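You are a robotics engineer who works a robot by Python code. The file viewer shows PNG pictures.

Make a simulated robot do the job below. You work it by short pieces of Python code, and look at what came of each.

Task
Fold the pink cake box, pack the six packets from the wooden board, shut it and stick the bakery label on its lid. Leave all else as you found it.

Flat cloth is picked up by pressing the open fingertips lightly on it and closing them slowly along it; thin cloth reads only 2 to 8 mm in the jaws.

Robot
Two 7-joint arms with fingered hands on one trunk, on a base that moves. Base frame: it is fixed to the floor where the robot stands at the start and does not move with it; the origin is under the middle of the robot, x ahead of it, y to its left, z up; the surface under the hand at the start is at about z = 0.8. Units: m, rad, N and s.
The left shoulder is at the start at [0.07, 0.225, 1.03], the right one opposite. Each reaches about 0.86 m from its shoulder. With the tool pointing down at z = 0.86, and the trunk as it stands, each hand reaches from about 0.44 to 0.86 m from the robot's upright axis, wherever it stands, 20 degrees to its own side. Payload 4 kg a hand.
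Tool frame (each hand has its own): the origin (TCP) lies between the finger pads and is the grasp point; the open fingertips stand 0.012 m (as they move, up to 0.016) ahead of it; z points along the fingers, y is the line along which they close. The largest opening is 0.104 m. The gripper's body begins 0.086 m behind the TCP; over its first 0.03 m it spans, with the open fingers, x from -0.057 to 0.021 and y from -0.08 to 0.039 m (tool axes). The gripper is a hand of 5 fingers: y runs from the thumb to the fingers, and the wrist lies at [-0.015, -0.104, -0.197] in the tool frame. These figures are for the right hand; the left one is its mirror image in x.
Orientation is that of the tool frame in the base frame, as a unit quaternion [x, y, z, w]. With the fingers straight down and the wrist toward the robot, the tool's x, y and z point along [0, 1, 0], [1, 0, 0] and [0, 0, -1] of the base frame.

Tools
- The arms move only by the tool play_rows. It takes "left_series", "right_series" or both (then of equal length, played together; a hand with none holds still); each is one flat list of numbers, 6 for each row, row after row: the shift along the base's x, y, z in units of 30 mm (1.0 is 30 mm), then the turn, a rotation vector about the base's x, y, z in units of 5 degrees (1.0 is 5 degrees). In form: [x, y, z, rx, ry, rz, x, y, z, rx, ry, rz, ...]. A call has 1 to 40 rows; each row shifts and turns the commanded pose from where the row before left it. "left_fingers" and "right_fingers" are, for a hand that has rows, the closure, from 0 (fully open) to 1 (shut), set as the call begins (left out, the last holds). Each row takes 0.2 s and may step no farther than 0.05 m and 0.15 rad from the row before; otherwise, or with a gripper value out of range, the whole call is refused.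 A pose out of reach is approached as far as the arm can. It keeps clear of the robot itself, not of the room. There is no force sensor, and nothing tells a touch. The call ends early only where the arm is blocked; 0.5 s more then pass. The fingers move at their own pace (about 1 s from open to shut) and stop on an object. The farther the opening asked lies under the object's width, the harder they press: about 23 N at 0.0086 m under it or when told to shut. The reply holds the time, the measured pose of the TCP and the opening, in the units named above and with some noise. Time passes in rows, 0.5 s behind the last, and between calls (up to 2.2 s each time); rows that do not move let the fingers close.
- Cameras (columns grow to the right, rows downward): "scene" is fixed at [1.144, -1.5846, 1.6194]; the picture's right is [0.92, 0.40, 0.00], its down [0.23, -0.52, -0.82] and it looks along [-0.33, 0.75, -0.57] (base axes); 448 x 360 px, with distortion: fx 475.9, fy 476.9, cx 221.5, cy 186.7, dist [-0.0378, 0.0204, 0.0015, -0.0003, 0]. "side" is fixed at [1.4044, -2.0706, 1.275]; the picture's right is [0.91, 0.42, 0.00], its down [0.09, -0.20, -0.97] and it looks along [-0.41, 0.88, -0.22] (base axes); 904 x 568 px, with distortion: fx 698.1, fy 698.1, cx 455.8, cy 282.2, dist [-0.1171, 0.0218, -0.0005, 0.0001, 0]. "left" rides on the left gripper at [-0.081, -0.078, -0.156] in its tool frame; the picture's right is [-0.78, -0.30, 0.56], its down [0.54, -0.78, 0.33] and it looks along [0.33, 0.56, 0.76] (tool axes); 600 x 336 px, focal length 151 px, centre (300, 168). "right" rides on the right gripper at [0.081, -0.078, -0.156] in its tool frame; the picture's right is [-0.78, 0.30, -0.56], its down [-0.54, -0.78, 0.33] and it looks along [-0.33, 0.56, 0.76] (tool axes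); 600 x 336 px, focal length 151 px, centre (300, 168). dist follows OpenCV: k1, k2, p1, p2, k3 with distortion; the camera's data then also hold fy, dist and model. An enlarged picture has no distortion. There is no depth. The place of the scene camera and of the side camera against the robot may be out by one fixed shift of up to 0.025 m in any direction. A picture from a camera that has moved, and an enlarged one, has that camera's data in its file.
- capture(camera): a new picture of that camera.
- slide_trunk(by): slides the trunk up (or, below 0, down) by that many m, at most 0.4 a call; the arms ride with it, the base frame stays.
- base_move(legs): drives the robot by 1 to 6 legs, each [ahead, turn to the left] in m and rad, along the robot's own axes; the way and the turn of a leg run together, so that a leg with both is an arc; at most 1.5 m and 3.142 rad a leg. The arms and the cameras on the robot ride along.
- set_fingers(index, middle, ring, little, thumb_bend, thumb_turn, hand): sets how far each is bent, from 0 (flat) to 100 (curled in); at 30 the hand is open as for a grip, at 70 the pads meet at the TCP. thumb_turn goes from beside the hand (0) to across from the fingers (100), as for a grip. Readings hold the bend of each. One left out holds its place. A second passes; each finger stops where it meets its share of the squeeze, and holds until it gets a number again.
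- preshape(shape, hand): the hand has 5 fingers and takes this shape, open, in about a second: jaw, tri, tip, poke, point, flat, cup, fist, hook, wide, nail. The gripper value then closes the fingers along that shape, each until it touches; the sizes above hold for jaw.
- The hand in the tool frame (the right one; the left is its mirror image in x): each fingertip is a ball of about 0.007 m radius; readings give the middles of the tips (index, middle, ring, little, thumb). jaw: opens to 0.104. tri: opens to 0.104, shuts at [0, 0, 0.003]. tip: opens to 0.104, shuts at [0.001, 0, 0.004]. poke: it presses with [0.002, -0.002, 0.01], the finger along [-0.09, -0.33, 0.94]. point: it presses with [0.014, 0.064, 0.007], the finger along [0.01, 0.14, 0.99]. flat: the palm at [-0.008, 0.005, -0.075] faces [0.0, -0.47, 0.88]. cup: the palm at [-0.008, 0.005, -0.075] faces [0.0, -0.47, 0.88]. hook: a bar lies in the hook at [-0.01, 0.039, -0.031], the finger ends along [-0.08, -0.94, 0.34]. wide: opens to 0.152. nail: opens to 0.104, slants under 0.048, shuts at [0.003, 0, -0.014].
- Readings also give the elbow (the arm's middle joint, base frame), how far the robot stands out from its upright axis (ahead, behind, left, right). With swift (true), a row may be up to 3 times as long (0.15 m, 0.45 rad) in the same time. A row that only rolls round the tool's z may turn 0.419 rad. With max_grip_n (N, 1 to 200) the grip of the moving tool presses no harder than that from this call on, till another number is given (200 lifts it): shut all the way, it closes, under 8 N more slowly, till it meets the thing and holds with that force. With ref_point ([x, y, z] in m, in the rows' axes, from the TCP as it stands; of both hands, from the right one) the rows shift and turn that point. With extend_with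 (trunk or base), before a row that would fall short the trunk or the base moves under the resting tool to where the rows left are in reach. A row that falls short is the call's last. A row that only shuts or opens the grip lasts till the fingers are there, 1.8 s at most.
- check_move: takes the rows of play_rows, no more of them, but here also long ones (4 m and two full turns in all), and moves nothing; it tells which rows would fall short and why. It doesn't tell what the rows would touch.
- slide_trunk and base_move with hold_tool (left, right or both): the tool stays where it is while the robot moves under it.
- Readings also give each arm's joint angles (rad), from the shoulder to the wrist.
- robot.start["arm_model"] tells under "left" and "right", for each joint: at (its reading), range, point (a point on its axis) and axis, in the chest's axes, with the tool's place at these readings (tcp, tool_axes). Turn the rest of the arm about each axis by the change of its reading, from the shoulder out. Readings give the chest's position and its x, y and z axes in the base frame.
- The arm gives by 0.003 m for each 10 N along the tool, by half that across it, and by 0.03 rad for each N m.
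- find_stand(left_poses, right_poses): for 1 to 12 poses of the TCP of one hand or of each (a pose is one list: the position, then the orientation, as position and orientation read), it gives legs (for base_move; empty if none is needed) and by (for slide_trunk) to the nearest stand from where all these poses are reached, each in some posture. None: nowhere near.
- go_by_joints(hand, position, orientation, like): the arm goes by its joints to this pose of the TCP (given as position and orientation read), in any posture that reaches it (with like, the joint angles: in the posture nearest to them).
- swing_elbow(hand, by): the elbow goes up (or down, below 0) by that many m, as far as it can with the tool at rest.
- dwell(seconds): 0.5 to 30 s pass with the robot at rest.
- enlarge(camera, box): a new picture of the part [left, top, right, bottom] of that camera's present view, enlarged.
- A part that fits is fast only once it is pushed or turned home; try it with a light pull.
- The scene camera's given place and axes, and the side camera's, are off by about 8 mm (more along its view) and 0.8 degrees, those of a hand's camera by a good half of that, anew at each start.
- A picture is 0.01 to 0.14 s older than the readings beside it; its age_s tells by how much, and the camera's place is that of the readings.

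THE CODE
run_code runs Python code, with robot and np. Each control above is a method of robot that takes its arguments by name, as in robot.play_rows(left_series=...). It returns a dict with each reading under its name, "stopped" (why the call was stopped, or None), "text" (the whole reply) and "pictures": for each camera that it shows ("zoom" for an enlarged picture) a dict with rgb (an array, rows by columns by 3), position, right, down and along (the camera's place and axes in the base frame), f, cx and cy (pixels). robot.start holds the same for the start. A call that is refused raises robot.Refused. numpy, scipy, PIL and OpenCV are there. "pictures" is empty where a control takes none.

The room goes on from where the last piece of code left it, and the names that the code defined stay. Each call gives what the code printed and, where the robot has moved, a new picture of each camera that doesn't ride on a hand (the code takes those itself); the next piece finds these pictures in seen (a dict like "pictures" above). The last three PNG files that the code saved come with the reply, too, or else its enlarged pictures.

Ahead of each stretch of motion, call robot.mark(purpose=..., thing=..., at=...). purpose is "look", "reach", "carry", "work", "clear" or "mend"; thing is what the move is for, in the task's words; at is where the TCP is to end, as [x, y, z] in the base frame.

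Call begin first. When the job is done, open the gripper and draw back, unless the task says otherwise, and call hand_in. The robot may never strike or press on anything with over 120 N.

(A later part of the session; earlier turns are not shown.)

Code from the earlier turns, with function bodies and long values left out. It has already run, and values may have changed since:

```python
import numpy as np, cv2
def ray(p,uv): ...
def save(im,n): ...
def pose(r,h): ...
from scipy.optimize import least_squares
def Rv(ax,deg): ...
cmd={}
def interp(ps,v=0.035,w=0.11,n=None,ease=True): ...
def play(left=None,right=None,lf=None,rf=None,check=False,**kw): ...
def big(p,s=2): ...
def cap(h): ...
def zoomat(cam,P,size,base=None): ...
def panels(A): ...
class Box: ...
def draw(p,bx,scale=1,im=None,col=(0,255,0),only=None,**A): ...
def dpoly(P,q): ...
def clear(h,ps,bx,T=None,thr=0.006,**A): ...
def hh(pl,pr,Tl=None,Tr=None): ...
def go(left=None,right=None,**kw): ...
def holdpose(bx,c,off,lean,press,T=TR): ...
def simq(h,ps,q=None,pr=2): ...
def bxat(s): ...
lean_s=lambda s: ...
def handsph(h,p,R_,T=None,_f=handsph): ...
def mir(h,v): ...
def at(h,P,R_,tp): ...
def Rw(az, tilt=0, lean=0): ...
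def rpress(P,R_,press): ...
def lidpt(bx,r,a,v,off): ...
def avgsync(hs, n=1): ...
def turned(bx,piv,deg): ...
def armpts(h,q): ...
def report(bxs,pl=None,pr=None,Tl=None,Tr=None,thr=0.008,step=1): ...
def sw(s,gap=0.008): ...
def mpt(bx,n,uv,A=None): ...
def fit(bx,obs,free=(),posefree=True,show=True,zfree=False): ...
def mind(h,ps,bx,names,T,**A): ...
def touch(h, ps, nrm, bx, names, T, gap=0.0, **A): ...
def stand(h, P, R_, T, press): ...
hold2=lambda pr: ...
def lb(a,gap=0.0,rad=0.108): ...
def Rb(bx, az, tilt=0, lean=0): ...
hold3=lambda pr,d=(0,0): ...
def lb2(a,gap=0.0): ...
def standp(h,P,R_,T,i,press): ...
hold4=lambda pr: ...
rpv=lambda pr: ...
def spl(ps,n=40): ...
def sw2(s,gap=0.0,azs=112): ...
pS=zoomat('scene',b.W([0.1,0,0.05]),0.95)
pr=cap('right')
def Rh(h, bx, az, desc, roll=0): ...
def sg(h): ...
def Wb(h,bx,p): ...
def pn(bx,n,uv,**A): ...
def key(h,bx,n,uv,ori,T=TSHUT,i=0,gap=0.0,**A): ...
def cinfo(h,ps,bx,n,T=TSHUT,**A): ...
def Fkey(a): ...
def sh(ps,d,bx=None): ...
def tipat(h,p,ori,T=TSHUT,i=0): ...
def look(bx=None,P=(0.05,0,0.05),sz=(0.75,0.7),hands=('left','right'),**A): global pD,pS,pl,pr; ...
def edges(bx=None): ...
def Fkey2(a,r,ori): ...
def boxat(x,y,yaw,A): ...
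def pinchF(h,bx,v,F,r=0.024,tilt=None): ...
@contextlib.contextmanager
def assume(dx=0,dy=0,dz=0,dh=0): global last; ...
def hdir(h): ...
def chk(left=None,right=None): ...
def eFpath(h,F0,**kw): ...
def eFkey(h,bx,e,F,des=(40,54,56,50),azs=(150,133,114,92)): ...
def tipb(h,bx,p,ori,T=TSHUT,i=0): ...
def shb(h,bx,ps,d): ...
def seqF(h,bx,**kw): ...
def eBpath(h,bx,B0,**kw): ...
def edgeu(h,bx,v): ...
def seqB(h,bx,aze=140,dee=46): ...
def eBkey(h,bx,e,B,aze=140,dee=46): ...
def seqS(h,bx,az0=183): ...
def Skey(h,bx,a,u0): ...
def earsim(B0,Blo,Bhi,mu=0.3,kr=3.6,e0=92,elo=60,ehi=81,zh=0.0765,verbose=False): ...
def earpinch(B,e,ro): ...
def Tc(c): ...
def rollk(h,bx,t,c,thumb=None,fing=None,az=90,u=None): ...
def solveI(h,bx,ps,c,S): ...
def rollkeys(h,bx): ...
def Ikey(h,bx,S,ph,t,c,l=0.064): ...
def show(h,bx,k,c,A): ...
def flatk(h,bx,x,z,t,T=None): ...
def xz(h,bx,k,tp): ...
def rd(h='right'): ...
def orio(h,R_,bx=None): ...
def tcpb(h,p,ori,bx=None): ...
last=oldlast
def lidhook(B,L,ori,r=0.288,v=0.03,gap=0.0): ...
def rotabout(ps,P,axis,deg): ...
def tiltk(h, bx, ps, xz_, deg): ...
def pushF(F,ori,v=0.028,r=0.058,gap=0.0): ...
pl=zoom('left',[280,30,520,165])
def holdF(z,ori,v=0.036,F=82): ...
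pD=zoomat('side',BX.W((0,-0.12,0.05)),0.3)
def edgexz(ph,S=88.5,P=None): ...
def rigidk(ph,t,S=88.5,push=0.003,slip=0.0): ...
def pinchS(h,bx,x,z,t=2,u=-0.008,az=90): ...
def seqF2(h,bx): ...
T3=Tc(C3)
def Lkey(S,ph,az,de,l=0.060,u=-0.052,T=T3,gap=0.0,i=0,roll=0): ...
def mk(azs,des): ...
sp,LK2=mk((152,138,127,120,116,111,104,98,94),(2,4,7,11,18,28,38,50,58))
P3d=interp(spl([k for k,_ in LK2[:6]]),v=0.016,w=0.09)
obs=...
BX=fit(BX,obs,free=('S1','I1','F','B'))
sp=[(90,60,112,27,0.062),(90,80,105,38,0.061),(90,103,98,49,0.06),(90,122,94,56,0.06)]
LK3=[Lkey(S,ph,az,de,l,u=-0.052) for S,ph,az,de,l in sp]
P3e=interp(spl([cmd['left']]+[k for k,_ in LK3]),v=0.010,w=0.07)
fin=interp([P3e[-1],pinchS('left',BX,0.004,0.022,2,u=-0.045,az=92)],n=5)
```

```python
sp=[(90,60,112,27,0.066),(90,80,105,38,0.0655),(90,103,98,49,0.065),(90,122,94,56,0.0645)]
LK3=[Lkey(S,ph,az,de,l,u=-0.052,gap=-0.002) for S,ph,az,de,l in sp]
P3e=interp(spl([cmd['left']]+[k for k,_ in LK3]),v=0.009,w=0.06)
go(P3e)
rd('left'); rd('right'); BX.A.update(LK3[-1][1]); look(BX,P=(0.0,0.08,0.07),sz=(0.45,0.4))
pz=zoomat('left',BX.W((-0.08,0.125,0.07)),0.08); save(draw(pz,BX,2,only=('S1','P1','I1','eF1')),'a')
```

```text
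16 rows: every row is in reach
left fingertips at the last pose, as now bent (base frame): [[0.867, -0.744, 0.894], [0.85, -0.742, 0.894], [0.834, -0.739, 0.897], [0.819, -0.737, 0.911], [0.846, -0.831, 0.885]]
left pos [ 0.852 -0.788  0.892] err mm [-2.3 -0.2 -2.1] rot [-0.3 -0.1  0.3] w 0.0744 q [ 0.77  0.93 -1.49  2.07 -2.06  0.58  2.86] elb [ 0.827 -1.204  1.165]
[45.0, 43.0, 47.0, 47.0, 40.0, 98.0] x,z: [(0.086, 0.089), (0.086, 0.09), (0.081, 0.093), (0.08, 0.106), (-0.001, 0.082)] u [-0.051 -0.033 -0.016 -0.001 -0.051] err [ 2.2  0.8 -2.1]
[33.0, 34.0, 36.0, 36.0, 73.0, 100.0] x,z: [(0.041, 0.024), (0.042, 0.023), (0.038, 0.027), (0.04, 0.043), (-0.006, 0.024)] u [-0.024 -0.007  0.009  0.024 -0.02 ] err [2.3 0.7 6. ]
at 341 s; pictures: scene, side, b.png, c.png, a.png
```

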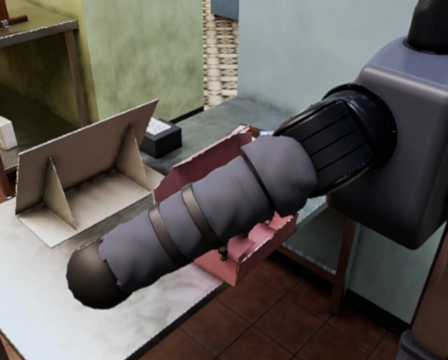

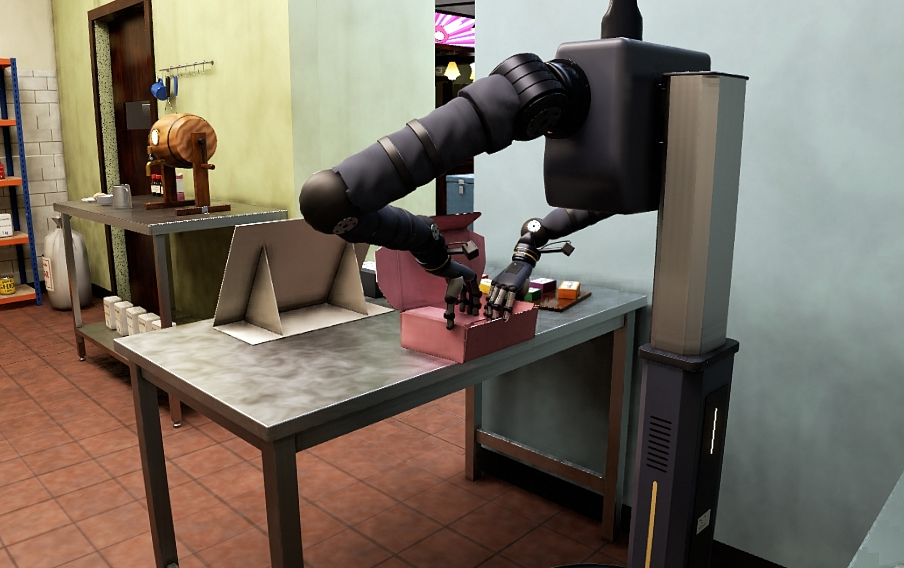

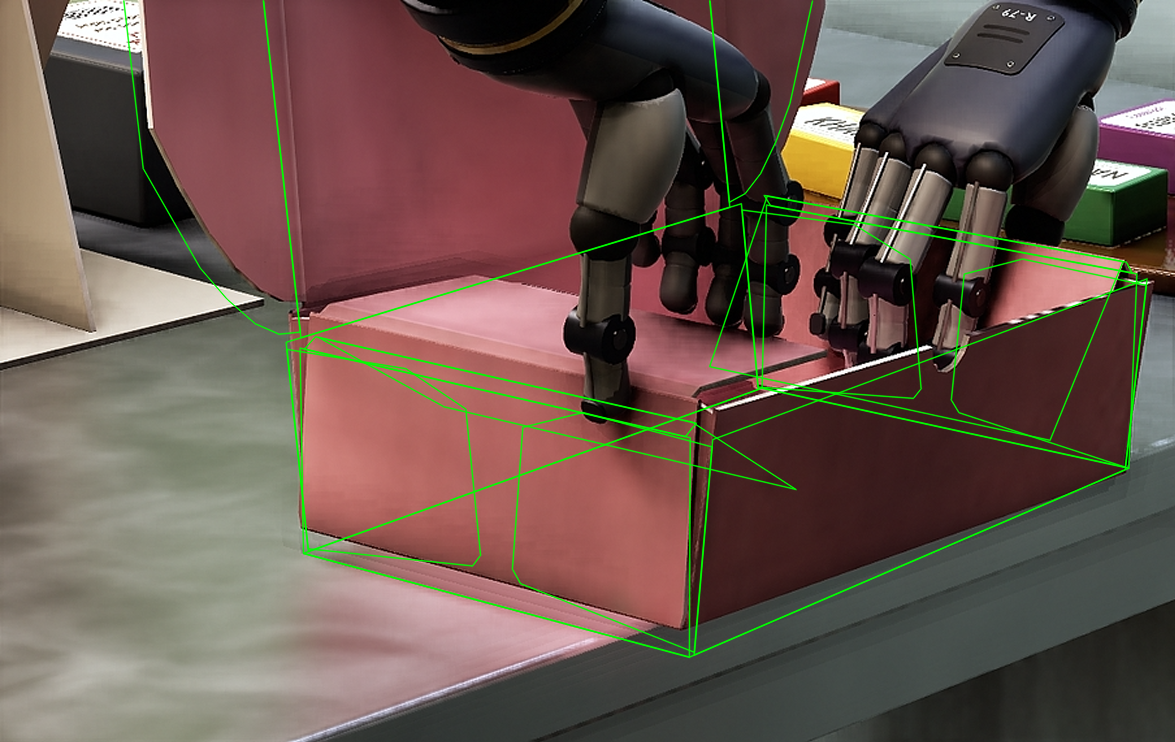

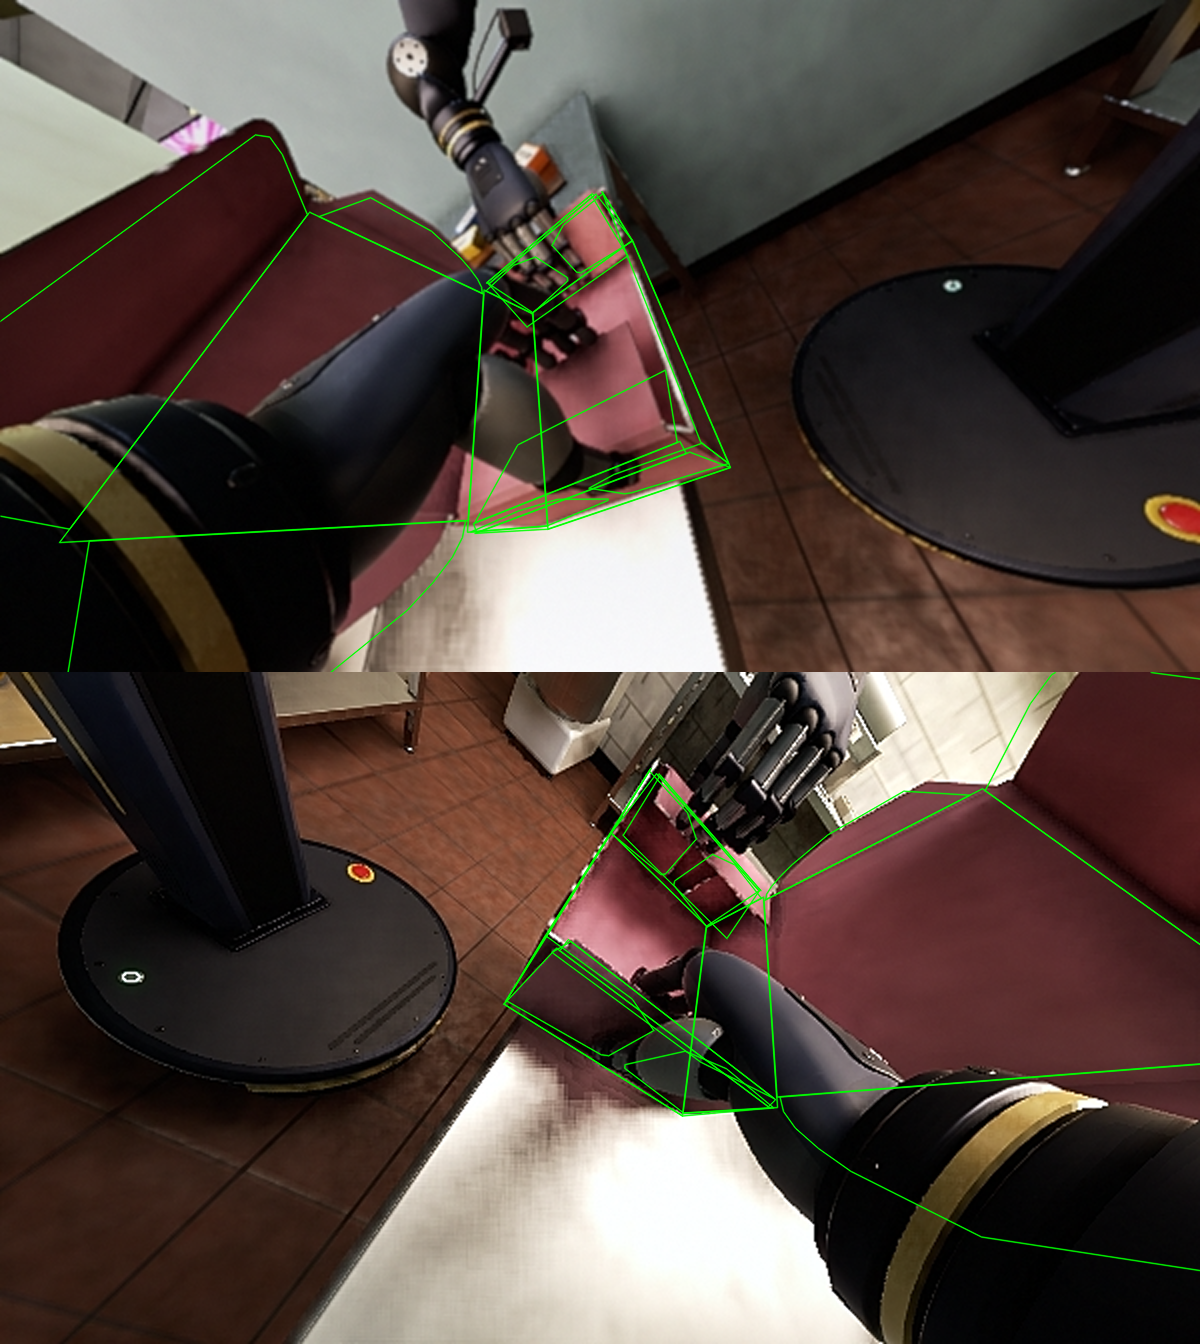

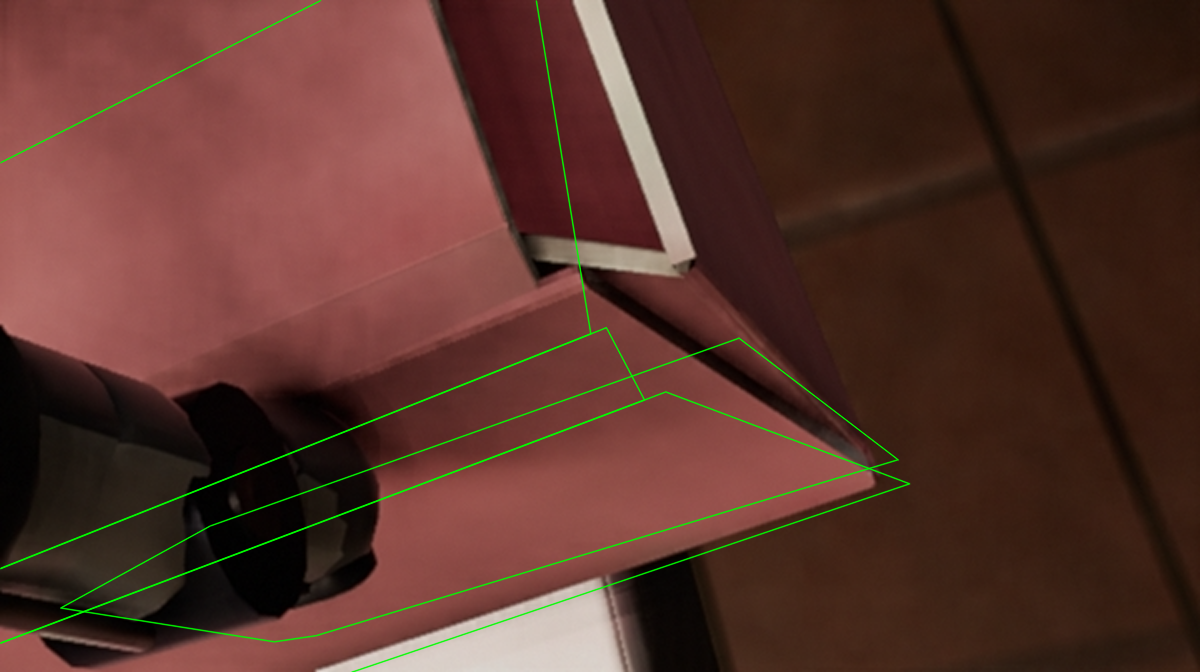

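```python
class TBox(Box):
    def __init__(s,o,yaw,A,roll): Box.__init__(s,o,yaw,A); s.roll=roll
    def W(s,p):
        p=np.array(p,float); c=np.array([0,-0.1325,0]); return Box.W(s,(p-c)@Rv([1,0,0],s.roll).T+c)
for k,_ in LK3: print('key',xz('left',BX,k,T3[0]),xz('left',BX,k,T3[4]))
obs=[(pD,1.3,(697,400),'S1',(-0.085,0.2065)),(pD,1.3,(686,628),'S1',(-0.085,0.1325)),(pD,1.3,(303,528),'S1',(0.085,0.1325)),(pD,1.3,(830,352),'I1',(-0.078,0.285)),(pD,1.3,(470,277),'I1',(0.078,0.285)),(pD,1.3,(703,388),'I1',(-0.0815,0.213)),(pD,1.3,(1124,466),'F',(-0.085,-0.13)),(pD,1.3,(1150,282),'F',(-0.157,-0.13)),(pD,1.3,(714,411),'F',(-0.157,0.13)),(pD,1.3,(291,314),'B',(0.1595,0.13)),
(pl,2,(629,322),'I1',(-0.078,0.285)),(pz,2,(585,280),'S1',(-0.085,0.2065)),(pz,2,(515,228),'I1',(-0.0815,0.213)),(pz,2,(872,478),'S1',(-0.085,0.1325)),(pz,2,(686,264),'F',(-0.1585,0.13)),(pr,2,(769,920-672),'I1',(0.078,0.285)),(pr,2,(1016,778-672),'L',(0.3245,0.118))]
free=('S1','P1','I1','F','B')
def mkb(x): return TBox(BX.o+[x[0],x[1],0],BX.yaw+x[2],{**BX.A,**dict(zip(free,x[4:]))},x[3])
def f(x):
    b=mkb(x); o=[]
    for p,sc,px,n,uv in obs:
        O_,d=ray(p,(np.array(px,float)-(sc-1)/2)/sc); o+=list(np.cross(mpt(b,n,uv)-O_,d)*1000)
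    return np.r_[o,x[:2]*10,0.02*(x[5]-x[6])]
s=least_squares(f,[0,0,0,2,92,45,45,84,84],x_scale=[.001,.001]+[1]*7,loss='soft_l1'); TB=mkb(s.x); print(s.x.round(3),np.linalg.norm(s.fun[:3*len(obs)].reshape(-1,3),axis=1).round(1))
print(BX.loc(TB.o)); q=BX.loc(TB.polys()['I1']); print('I1',[(round(0.1325-p[1],4),round(p[2],4)) for p in q])
print(clear('left',pose(last,'left'),TB,None,0.008))
pz2=zoomat('right',BX.W((-0.03,0.05,0.085)),0.14); save(big(pz2,2),'a')
pz3=zoomat('left',BX.W((-0.04,0.05,0.085)),0.10); save(big(pz3,2),'b')
```

```text
key (0.057, 0.118) (-0.012, 0.068)
key (0.068, 0.096) (-0.011, 0.062)
key (0.07, 0.071) (-0.015, 0.052)
key (0.091, 0.091) (0.003, 0.083)
[-0.    -0.     0.156  2.329 92.633 55.564 32.322 84.376 83.404] [1.9 1.5 1.5 1.6 1.5 0.9 1.1 0.6 1.5 1.1 2.2 1.2 0.7 1.4 1.  4.2 2.3]
[0. 0. 0.]
I1 [(np.float64(0.012), np.float64(0.0877)), (np.float64(0.0116), np.float64(0.0877)), (np.float64(0.0835), np.float64(0.0841)), (np.float64(0.0839), np.float64(0.0841))]
{'eF1:thtip': -1, 'S1:thtip': -1, 'P1:thtip': 0, 'I1:thtip': 4, 'I1:f1tip': -1, 'I1:f2tip': 1, 'I1:f0tip': -2}
at 341 s; pictures: a.png, b.png
```

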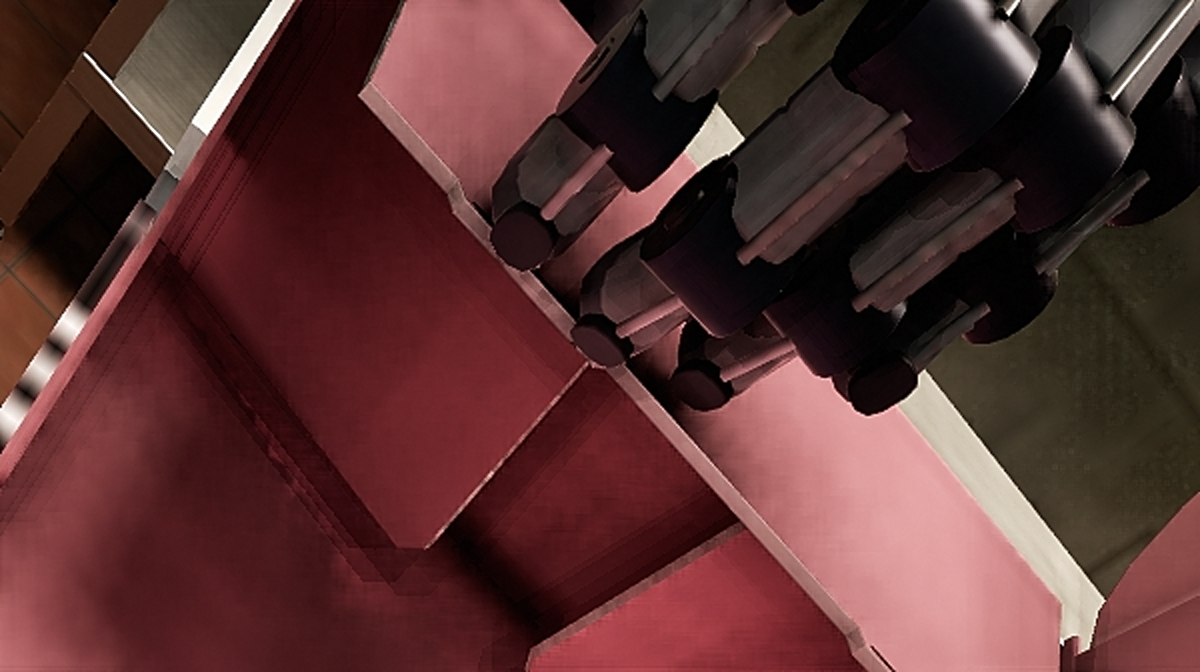

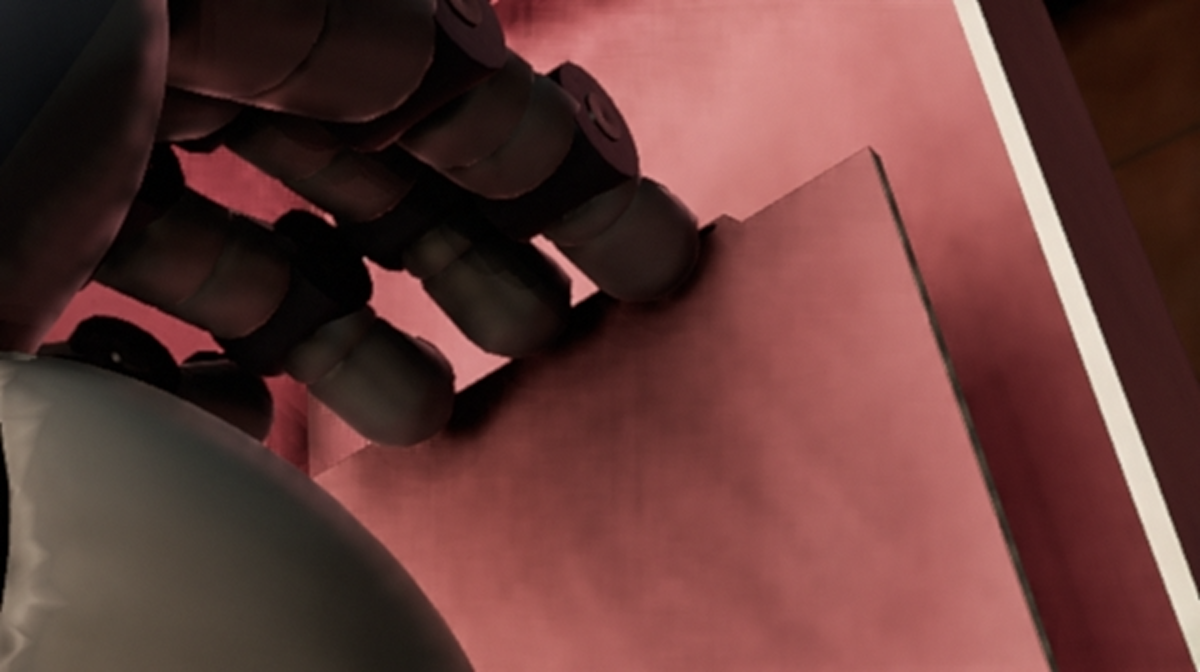

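```python
def two(h,bx,c,tip,t,az=92,u=-0.05,i=0):
    R_=Rh(h,bx,az,62.2-t,0); return at(h,Wb(h,bx,(u,0.1325-tip[0],tip[1])),R_,Tc(c)[i])
def tipxz(ph,l,P=None):
    P=ph/2 if P is None else P; a=np.radians(ph-90); I_=np.array([0.0065*np.sin(np.radians(P)),0.074+0.0065*np.cos(np.radians(P))])
    return I_+l*np.array([np.cos(a),-np.sin(a)])+0.008*np.array([np.sin(a),np.cos(a)])
C4=0.38
kA=two('left',BX,C4,(0.070,0.0845),10,az=94,u=-0.051)
print(xz('left',BX,kA,Tc(C4)[4]),xz('left',BX,kA,Tc(C4)[1]),xz('left',BX,cmd['left'],[0,0,0]),xz('left',BX,kA,[0,0,0]))
robot.mark(purpose='mend',thing='pink cake box: set its left side back on the table',at=list(map(float,kA[0])))
go(interp([cmd['left'],kA],n=4),lf=C4)
rd('left'); rd('right'); BX.A.update(S1=90,P1=52,I1=36); look(BX,P=(0.0,0.08,0.07),sz=(0.45,0.4))
pz2=zoomat('right',BX.W((-0.0,0.10,0.05)),0.25); save(draw(pz2,BX,2,only=('eF1','eB1','I1')),'a')
```

```text
(-0.008, 0.072) (0.069, 0.084) (0.046, 0.092) (0.03, 0.084)
4 rows: every row is in reach
left fingertips at the last pose, as now bent (base frame): [[0.861, -0.765, 0.887], [0.845, -0.759, 0.888], [0.827, -0.761, 0.89], [0.812, -0.758, 0.903], [0.842, -0.848, 0.874]]
left pos [ 0.848 -0.802  0.885] err mm [-1.1  1.8 -0.2] rot [-0.1 -0.  -0.1] w 0.071 q [ 0.75  1.   -1.52  2.04 -1.92  0.46  2.67] elb [ 0.835 -1.22   1.177]
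[44.0, 41.0, 47.0, 47.0, 44.0, 99.0] x,z: [(0.072, 0.087), (0.075, 0.088), (0.067, 0.089), (0.065, 0.102), (-0.01, 0.073)] u [-0.05  -0.032 -0.016 -0.    -0.05 ] err [ 1.5 -1.4 -0.2]
[33.0, 34.0, 36.0, 36.0, 73.0, 100.0] x,z: [(0.041, 0.023), (0.042, 0.022), (0.04, 0.027), (0.04, 0.042), (-0.004, 0.024)] u [-0.024 -0.007  0.009  0.025 -0.019] err [2.4 0.7 5.3]
at 342 s; pictures: scene, side, b.png, c.png, a.png
```

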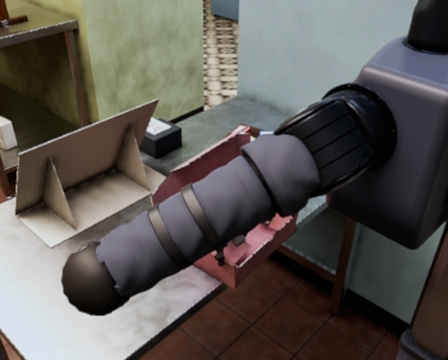

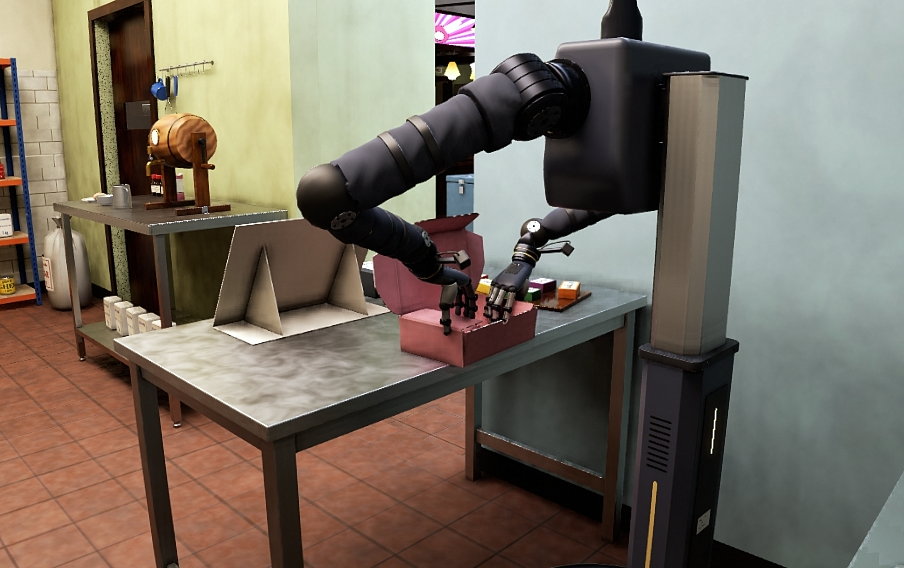

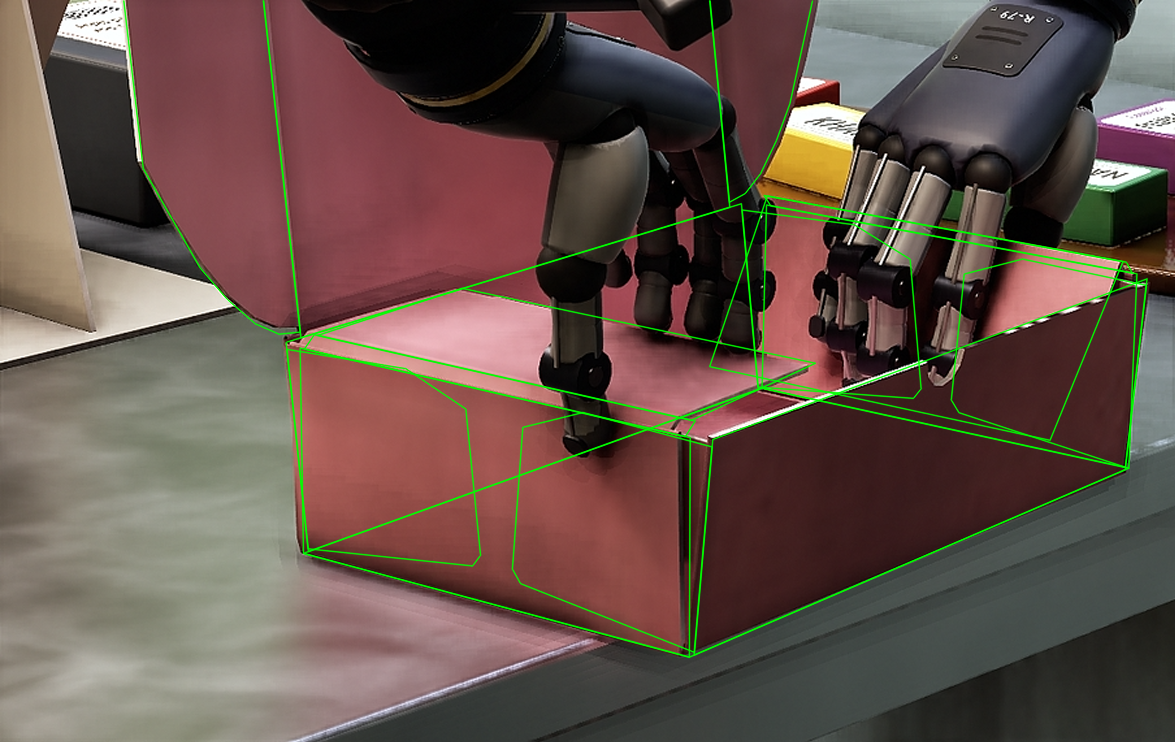

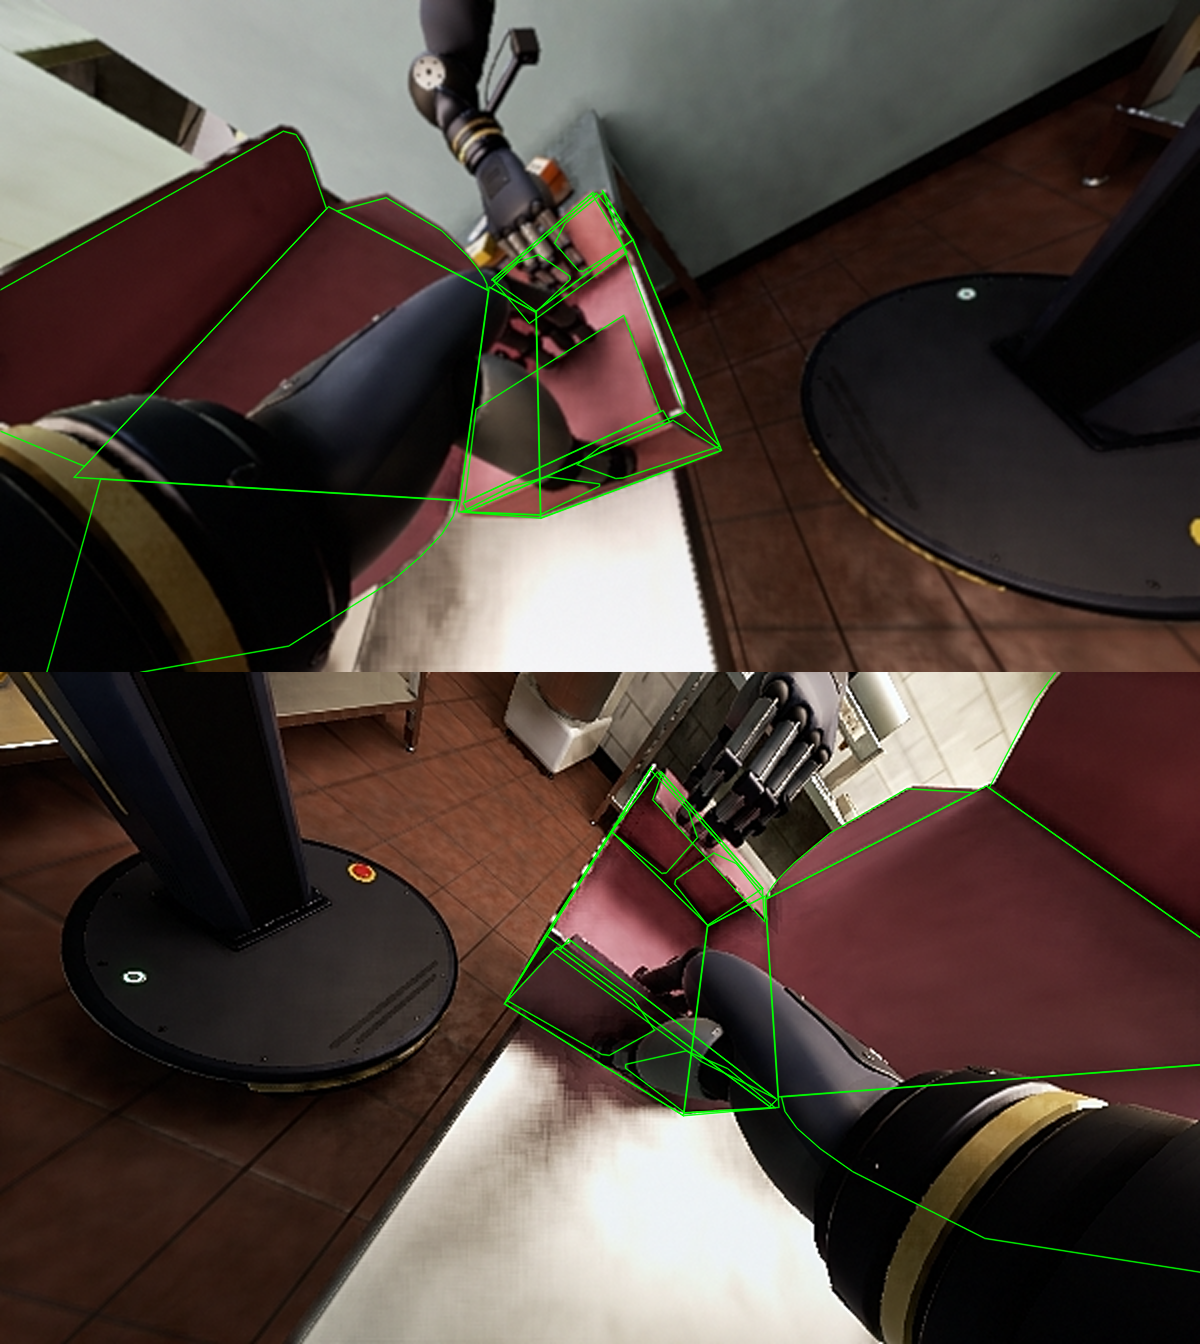

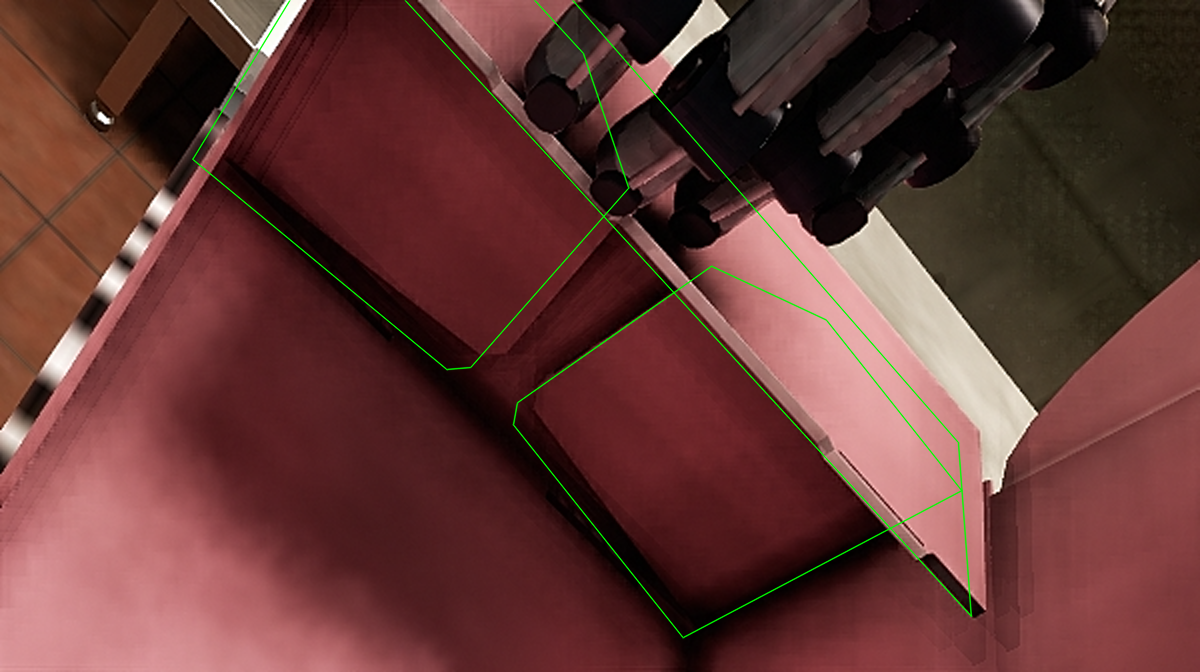

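```python
ks=[two('left',BX,C4,tipxz(ph,l,P)+[-0.001,0]+np.array([-np.sin(np.radians(ph-90)),-np.cos(np.radians(ph-90))])*0.002,t,az=az,u=-0.05) for ph,l,P,t,az in ((97,0.065,55,9,93),(107,0.064,58,7,92),(117,0.063,61,5,92),(126,0.062,64,4,91))]
for k in ks: print(xz('left',BX,k,Tc(C4)[0]),xz('left',BX,k,Tc(C4)[4]),xz('left',BX,k,[0,0,0]),hh(k,cmd['right'],Tc(C4))[0])
P=interp(spl([cmd['left']]+ks),v=0.008,w=0.06)
fin=interp([P[-1],pinchS('left',BX,0.004,0.022,1,u=-0.045,az=91)],n=5)
t=chk(P+fin); print(t)
if 'every row' in t:
    robot.mark(purpose='work',thing='pink cake box: roll the left inner wall down over the ears',at=list(map(float,fin[-1][0])))
    play(P)
    rd('left'); rd('right'); BX.A.update(S1=89,P1=62,I1=63); look(BX,P=(0.0,0.08,0.07),sz=(0.45,0.4))
    pz2=zoomat('right',BX.W((-0.0,0.10,0.05)),0.25); save(draw(pz2,BX,2,only=('I1',)),'a')
```

```text
(0.07, 0.076) (-0.009, 0.064) (0.03, 0.076) 128
(0.067, 0.064) (-0.011, 0.056) (0.028, 0.066) 126
(0.064, 0.054) (-0.015, 0.048) (0.024, 0.057) 128
(0.059, 0.045) (-0.02, 0.041) (0.019, 0.049) 131
every row is in reach
left pos [ 0.843 -0.811  0.85 ] err mm [-0.   2.9 -0.5] rot [ 0.1 -0.1  0.1] w 0.0559 q [ 0.76  0.93 -1.54  1.95 -1.92  0.52  2.62] elb [ 0.831 -1.206  1.167]
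[48.0, 47.0, 50.0, 52.0, 50.0, 100.0] x,z: [(0.057, 0.047), (0.059, 0.047), (0.054, 0.05), (0.053, 0.062), (-0.012, 0.043)] u [-0.049 -0.032 -0.015 -0.    -0.045] err [ 0.7 -2.8 -0.5]
[33.0, 34.0, 36.0, 36.0, 34.0, 100.0] x,z: [(0.041, 0.024), (0.042, 0.023), (0.04, 0.028), (0.04, 0.043), (-0.005, 0.026)] u [-0.025 -0.008  0.008  0.024 -0.019] err [1.3 0.4 6.7]
at 344 s; pictures: scene, side, b.png, c.png, a.png
```

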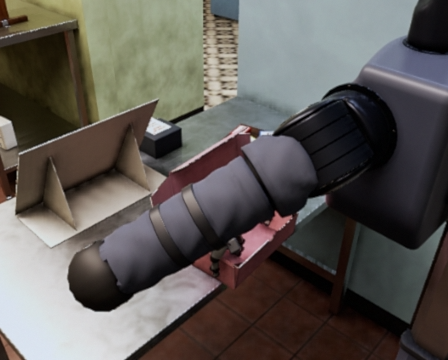

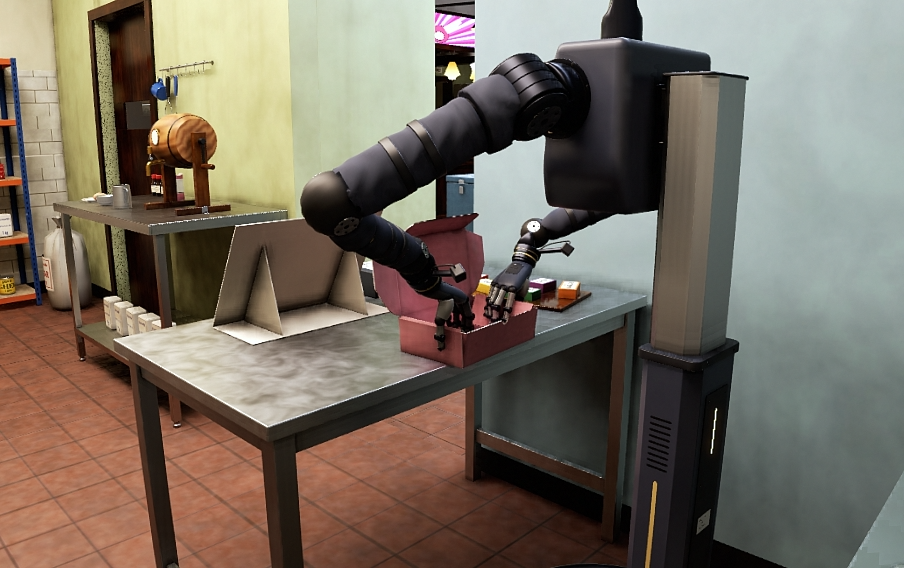

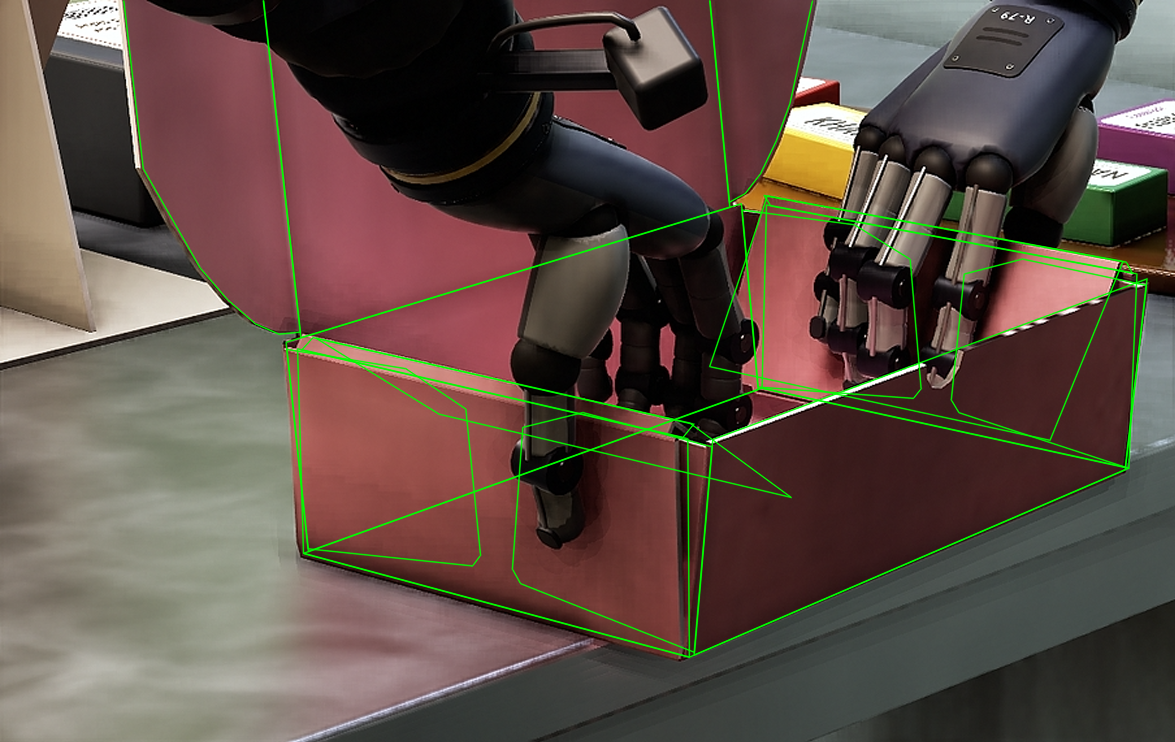

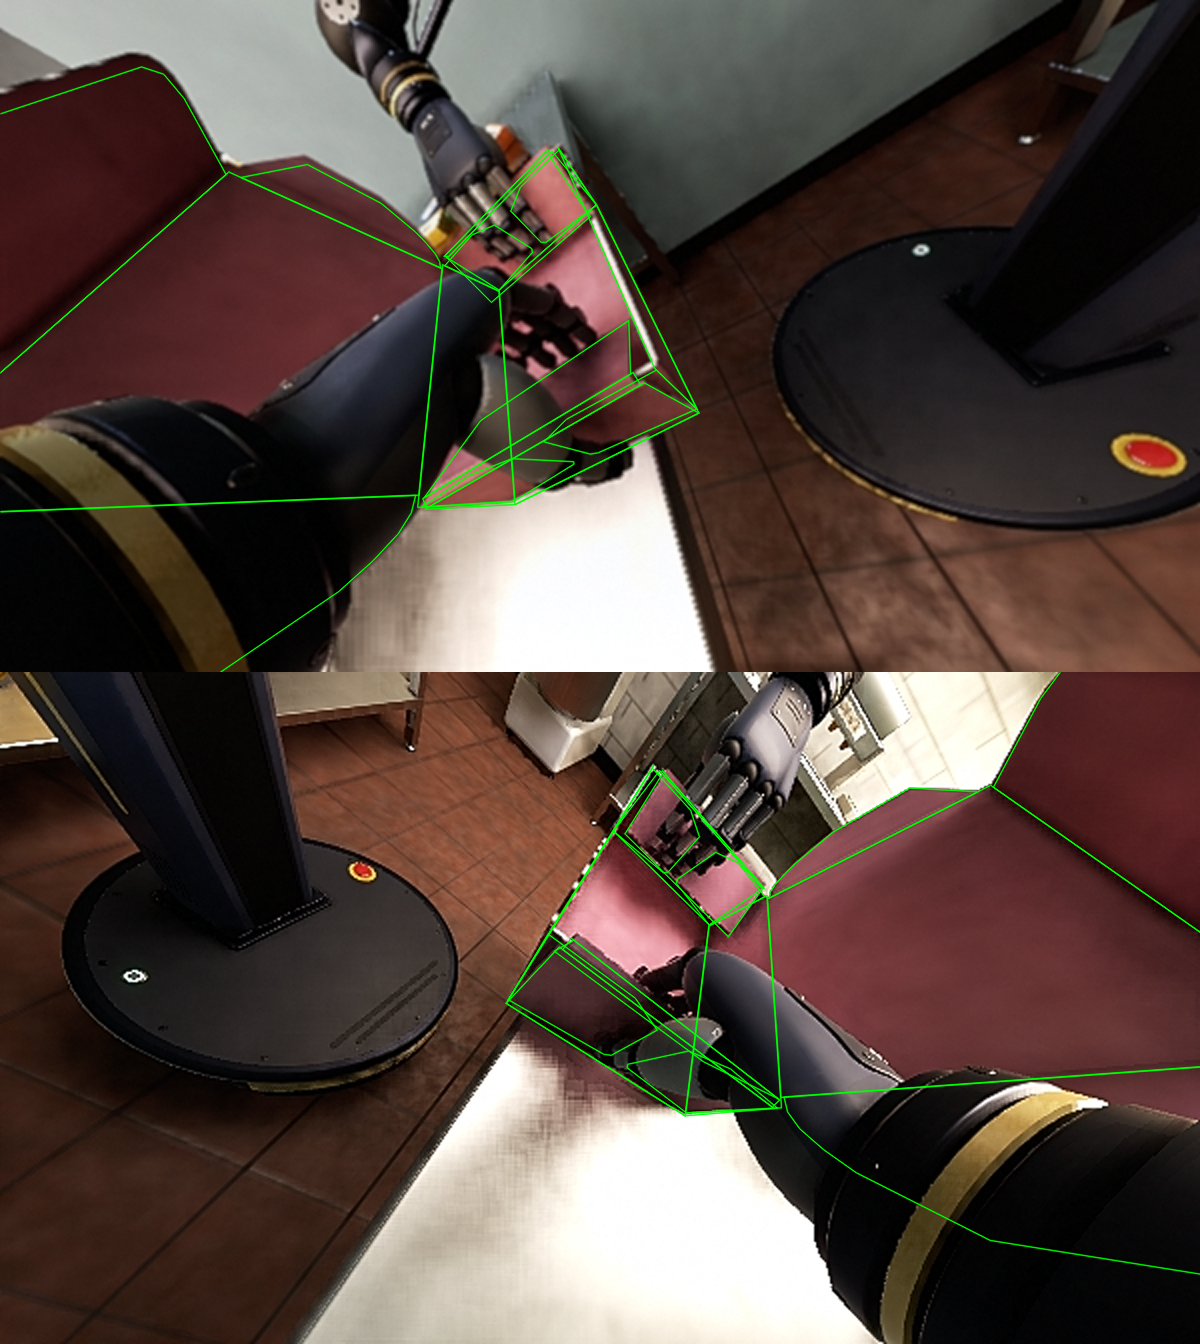

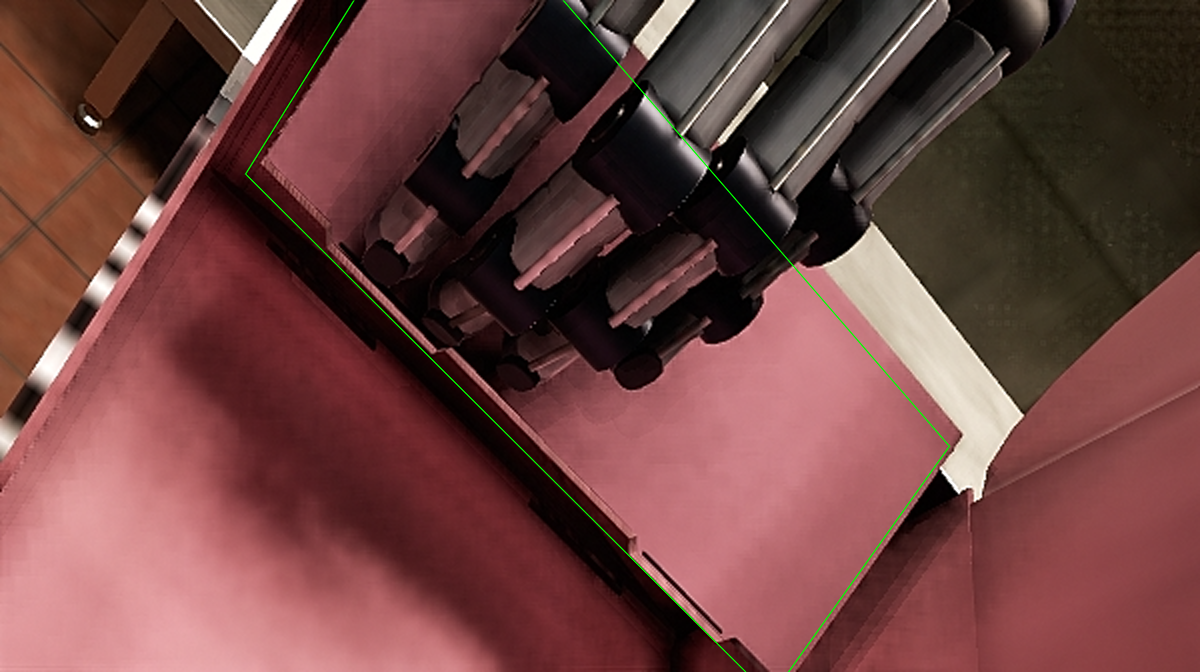

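```python
pS_=lambda x,z,t: pinchS('left',BX,x,z,t,u=-0.044,az=91)
print(BX.loc(cmd['left'][0]))
r=play([pS_(0.018,0.041,3),pS_(0.017,0.035,2),pS_(0.016,0.031,2)],lf=0.6)
rd('left')
if not r.get('stopped'):
    r=play([pS_(0.013,0.027,1),pS_(0.009,0.024,1),pS_(0.006,0.022,1),pS_(0.004,0.021,1)]+[pS_(0.003,0.021,1)]*3,lf=1.0)
rd('left'); rd('right'); print(last['left_fingertips']); BX.A.update(S1=90,P1=80,I1=98); look(BX,P=(0.0,0.08,0.07),sz=(0.45,0.4))
pz2=zoomat('right',BX.W((-0.0,0.12,0.04)),0.25); save(big(pz2,2),'a')
```

```text
[-0.045  0.114  0.049]
left pos [ 0.842 -0.814  0.833] err mm [0.  2.3 0.9] rot [-0.1 -0.6 -0. ] w 0.0461 q [ 0.76  0.9  -1.57  1.9  -1.94  0.53  2.63] elb [ 0.83  -1.196  1.16 ]
[51.0, 51.0, 53.0, 54.0, 53.0, 100.0] x,z: [(0.05, 0.029), (0.051, 0.029), (0.047, 0.032), (0.048, 0.045), (-0.01, 0.028)] u [-0.049 -0.032 -0.015 -0.001 -0.043] err [ 0.5 -2.2  0.9]
left pos [ 0.84  -0.822  0.827] err mm [1.7 6.6 4.8] rot [ 0.7 -0.3 -0.1] w 0.0338 q [ 0.75  0.92 -1.57  1.89 -1.92  0.52  2.59] elb [ 0.828 -1.201  1.162]
[56.0, 55.0, 57.0, 60.0, 59.0, 100.0] x,z: [(0.034, 0.022), (0.036, 0.022), (0.035, 0.027), (0.032, 0.038), (-0.007, 0.024)] u [-0.049 -0.034 -0.017 -0.002 -0.045] err [-0.1 -6.8  4.8]
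[33.0, 35.0, 37.0, 36.0, 34.0, 100.0] x,z: [(0.039, 0.022), (0.04, 0.023), (0.038, 0.027), (0.039, 0.043), (-0.004, 0.026)] u [-0.025 -0.008  0.009  0.023 -0.02 ] err [ 1.1 -0.7  6.1]
[[-0.0055, 0.0244, 0.0041], [0.0101, 0.0265, 0.0043], [0.027, 0.0253, -0.0003], [0.0421, 0.0232, -0.0121], [-0.0003, -0.017, 0.0013]]
at 347 s; pictures: scene, side, b.png, c.png, a.png
```

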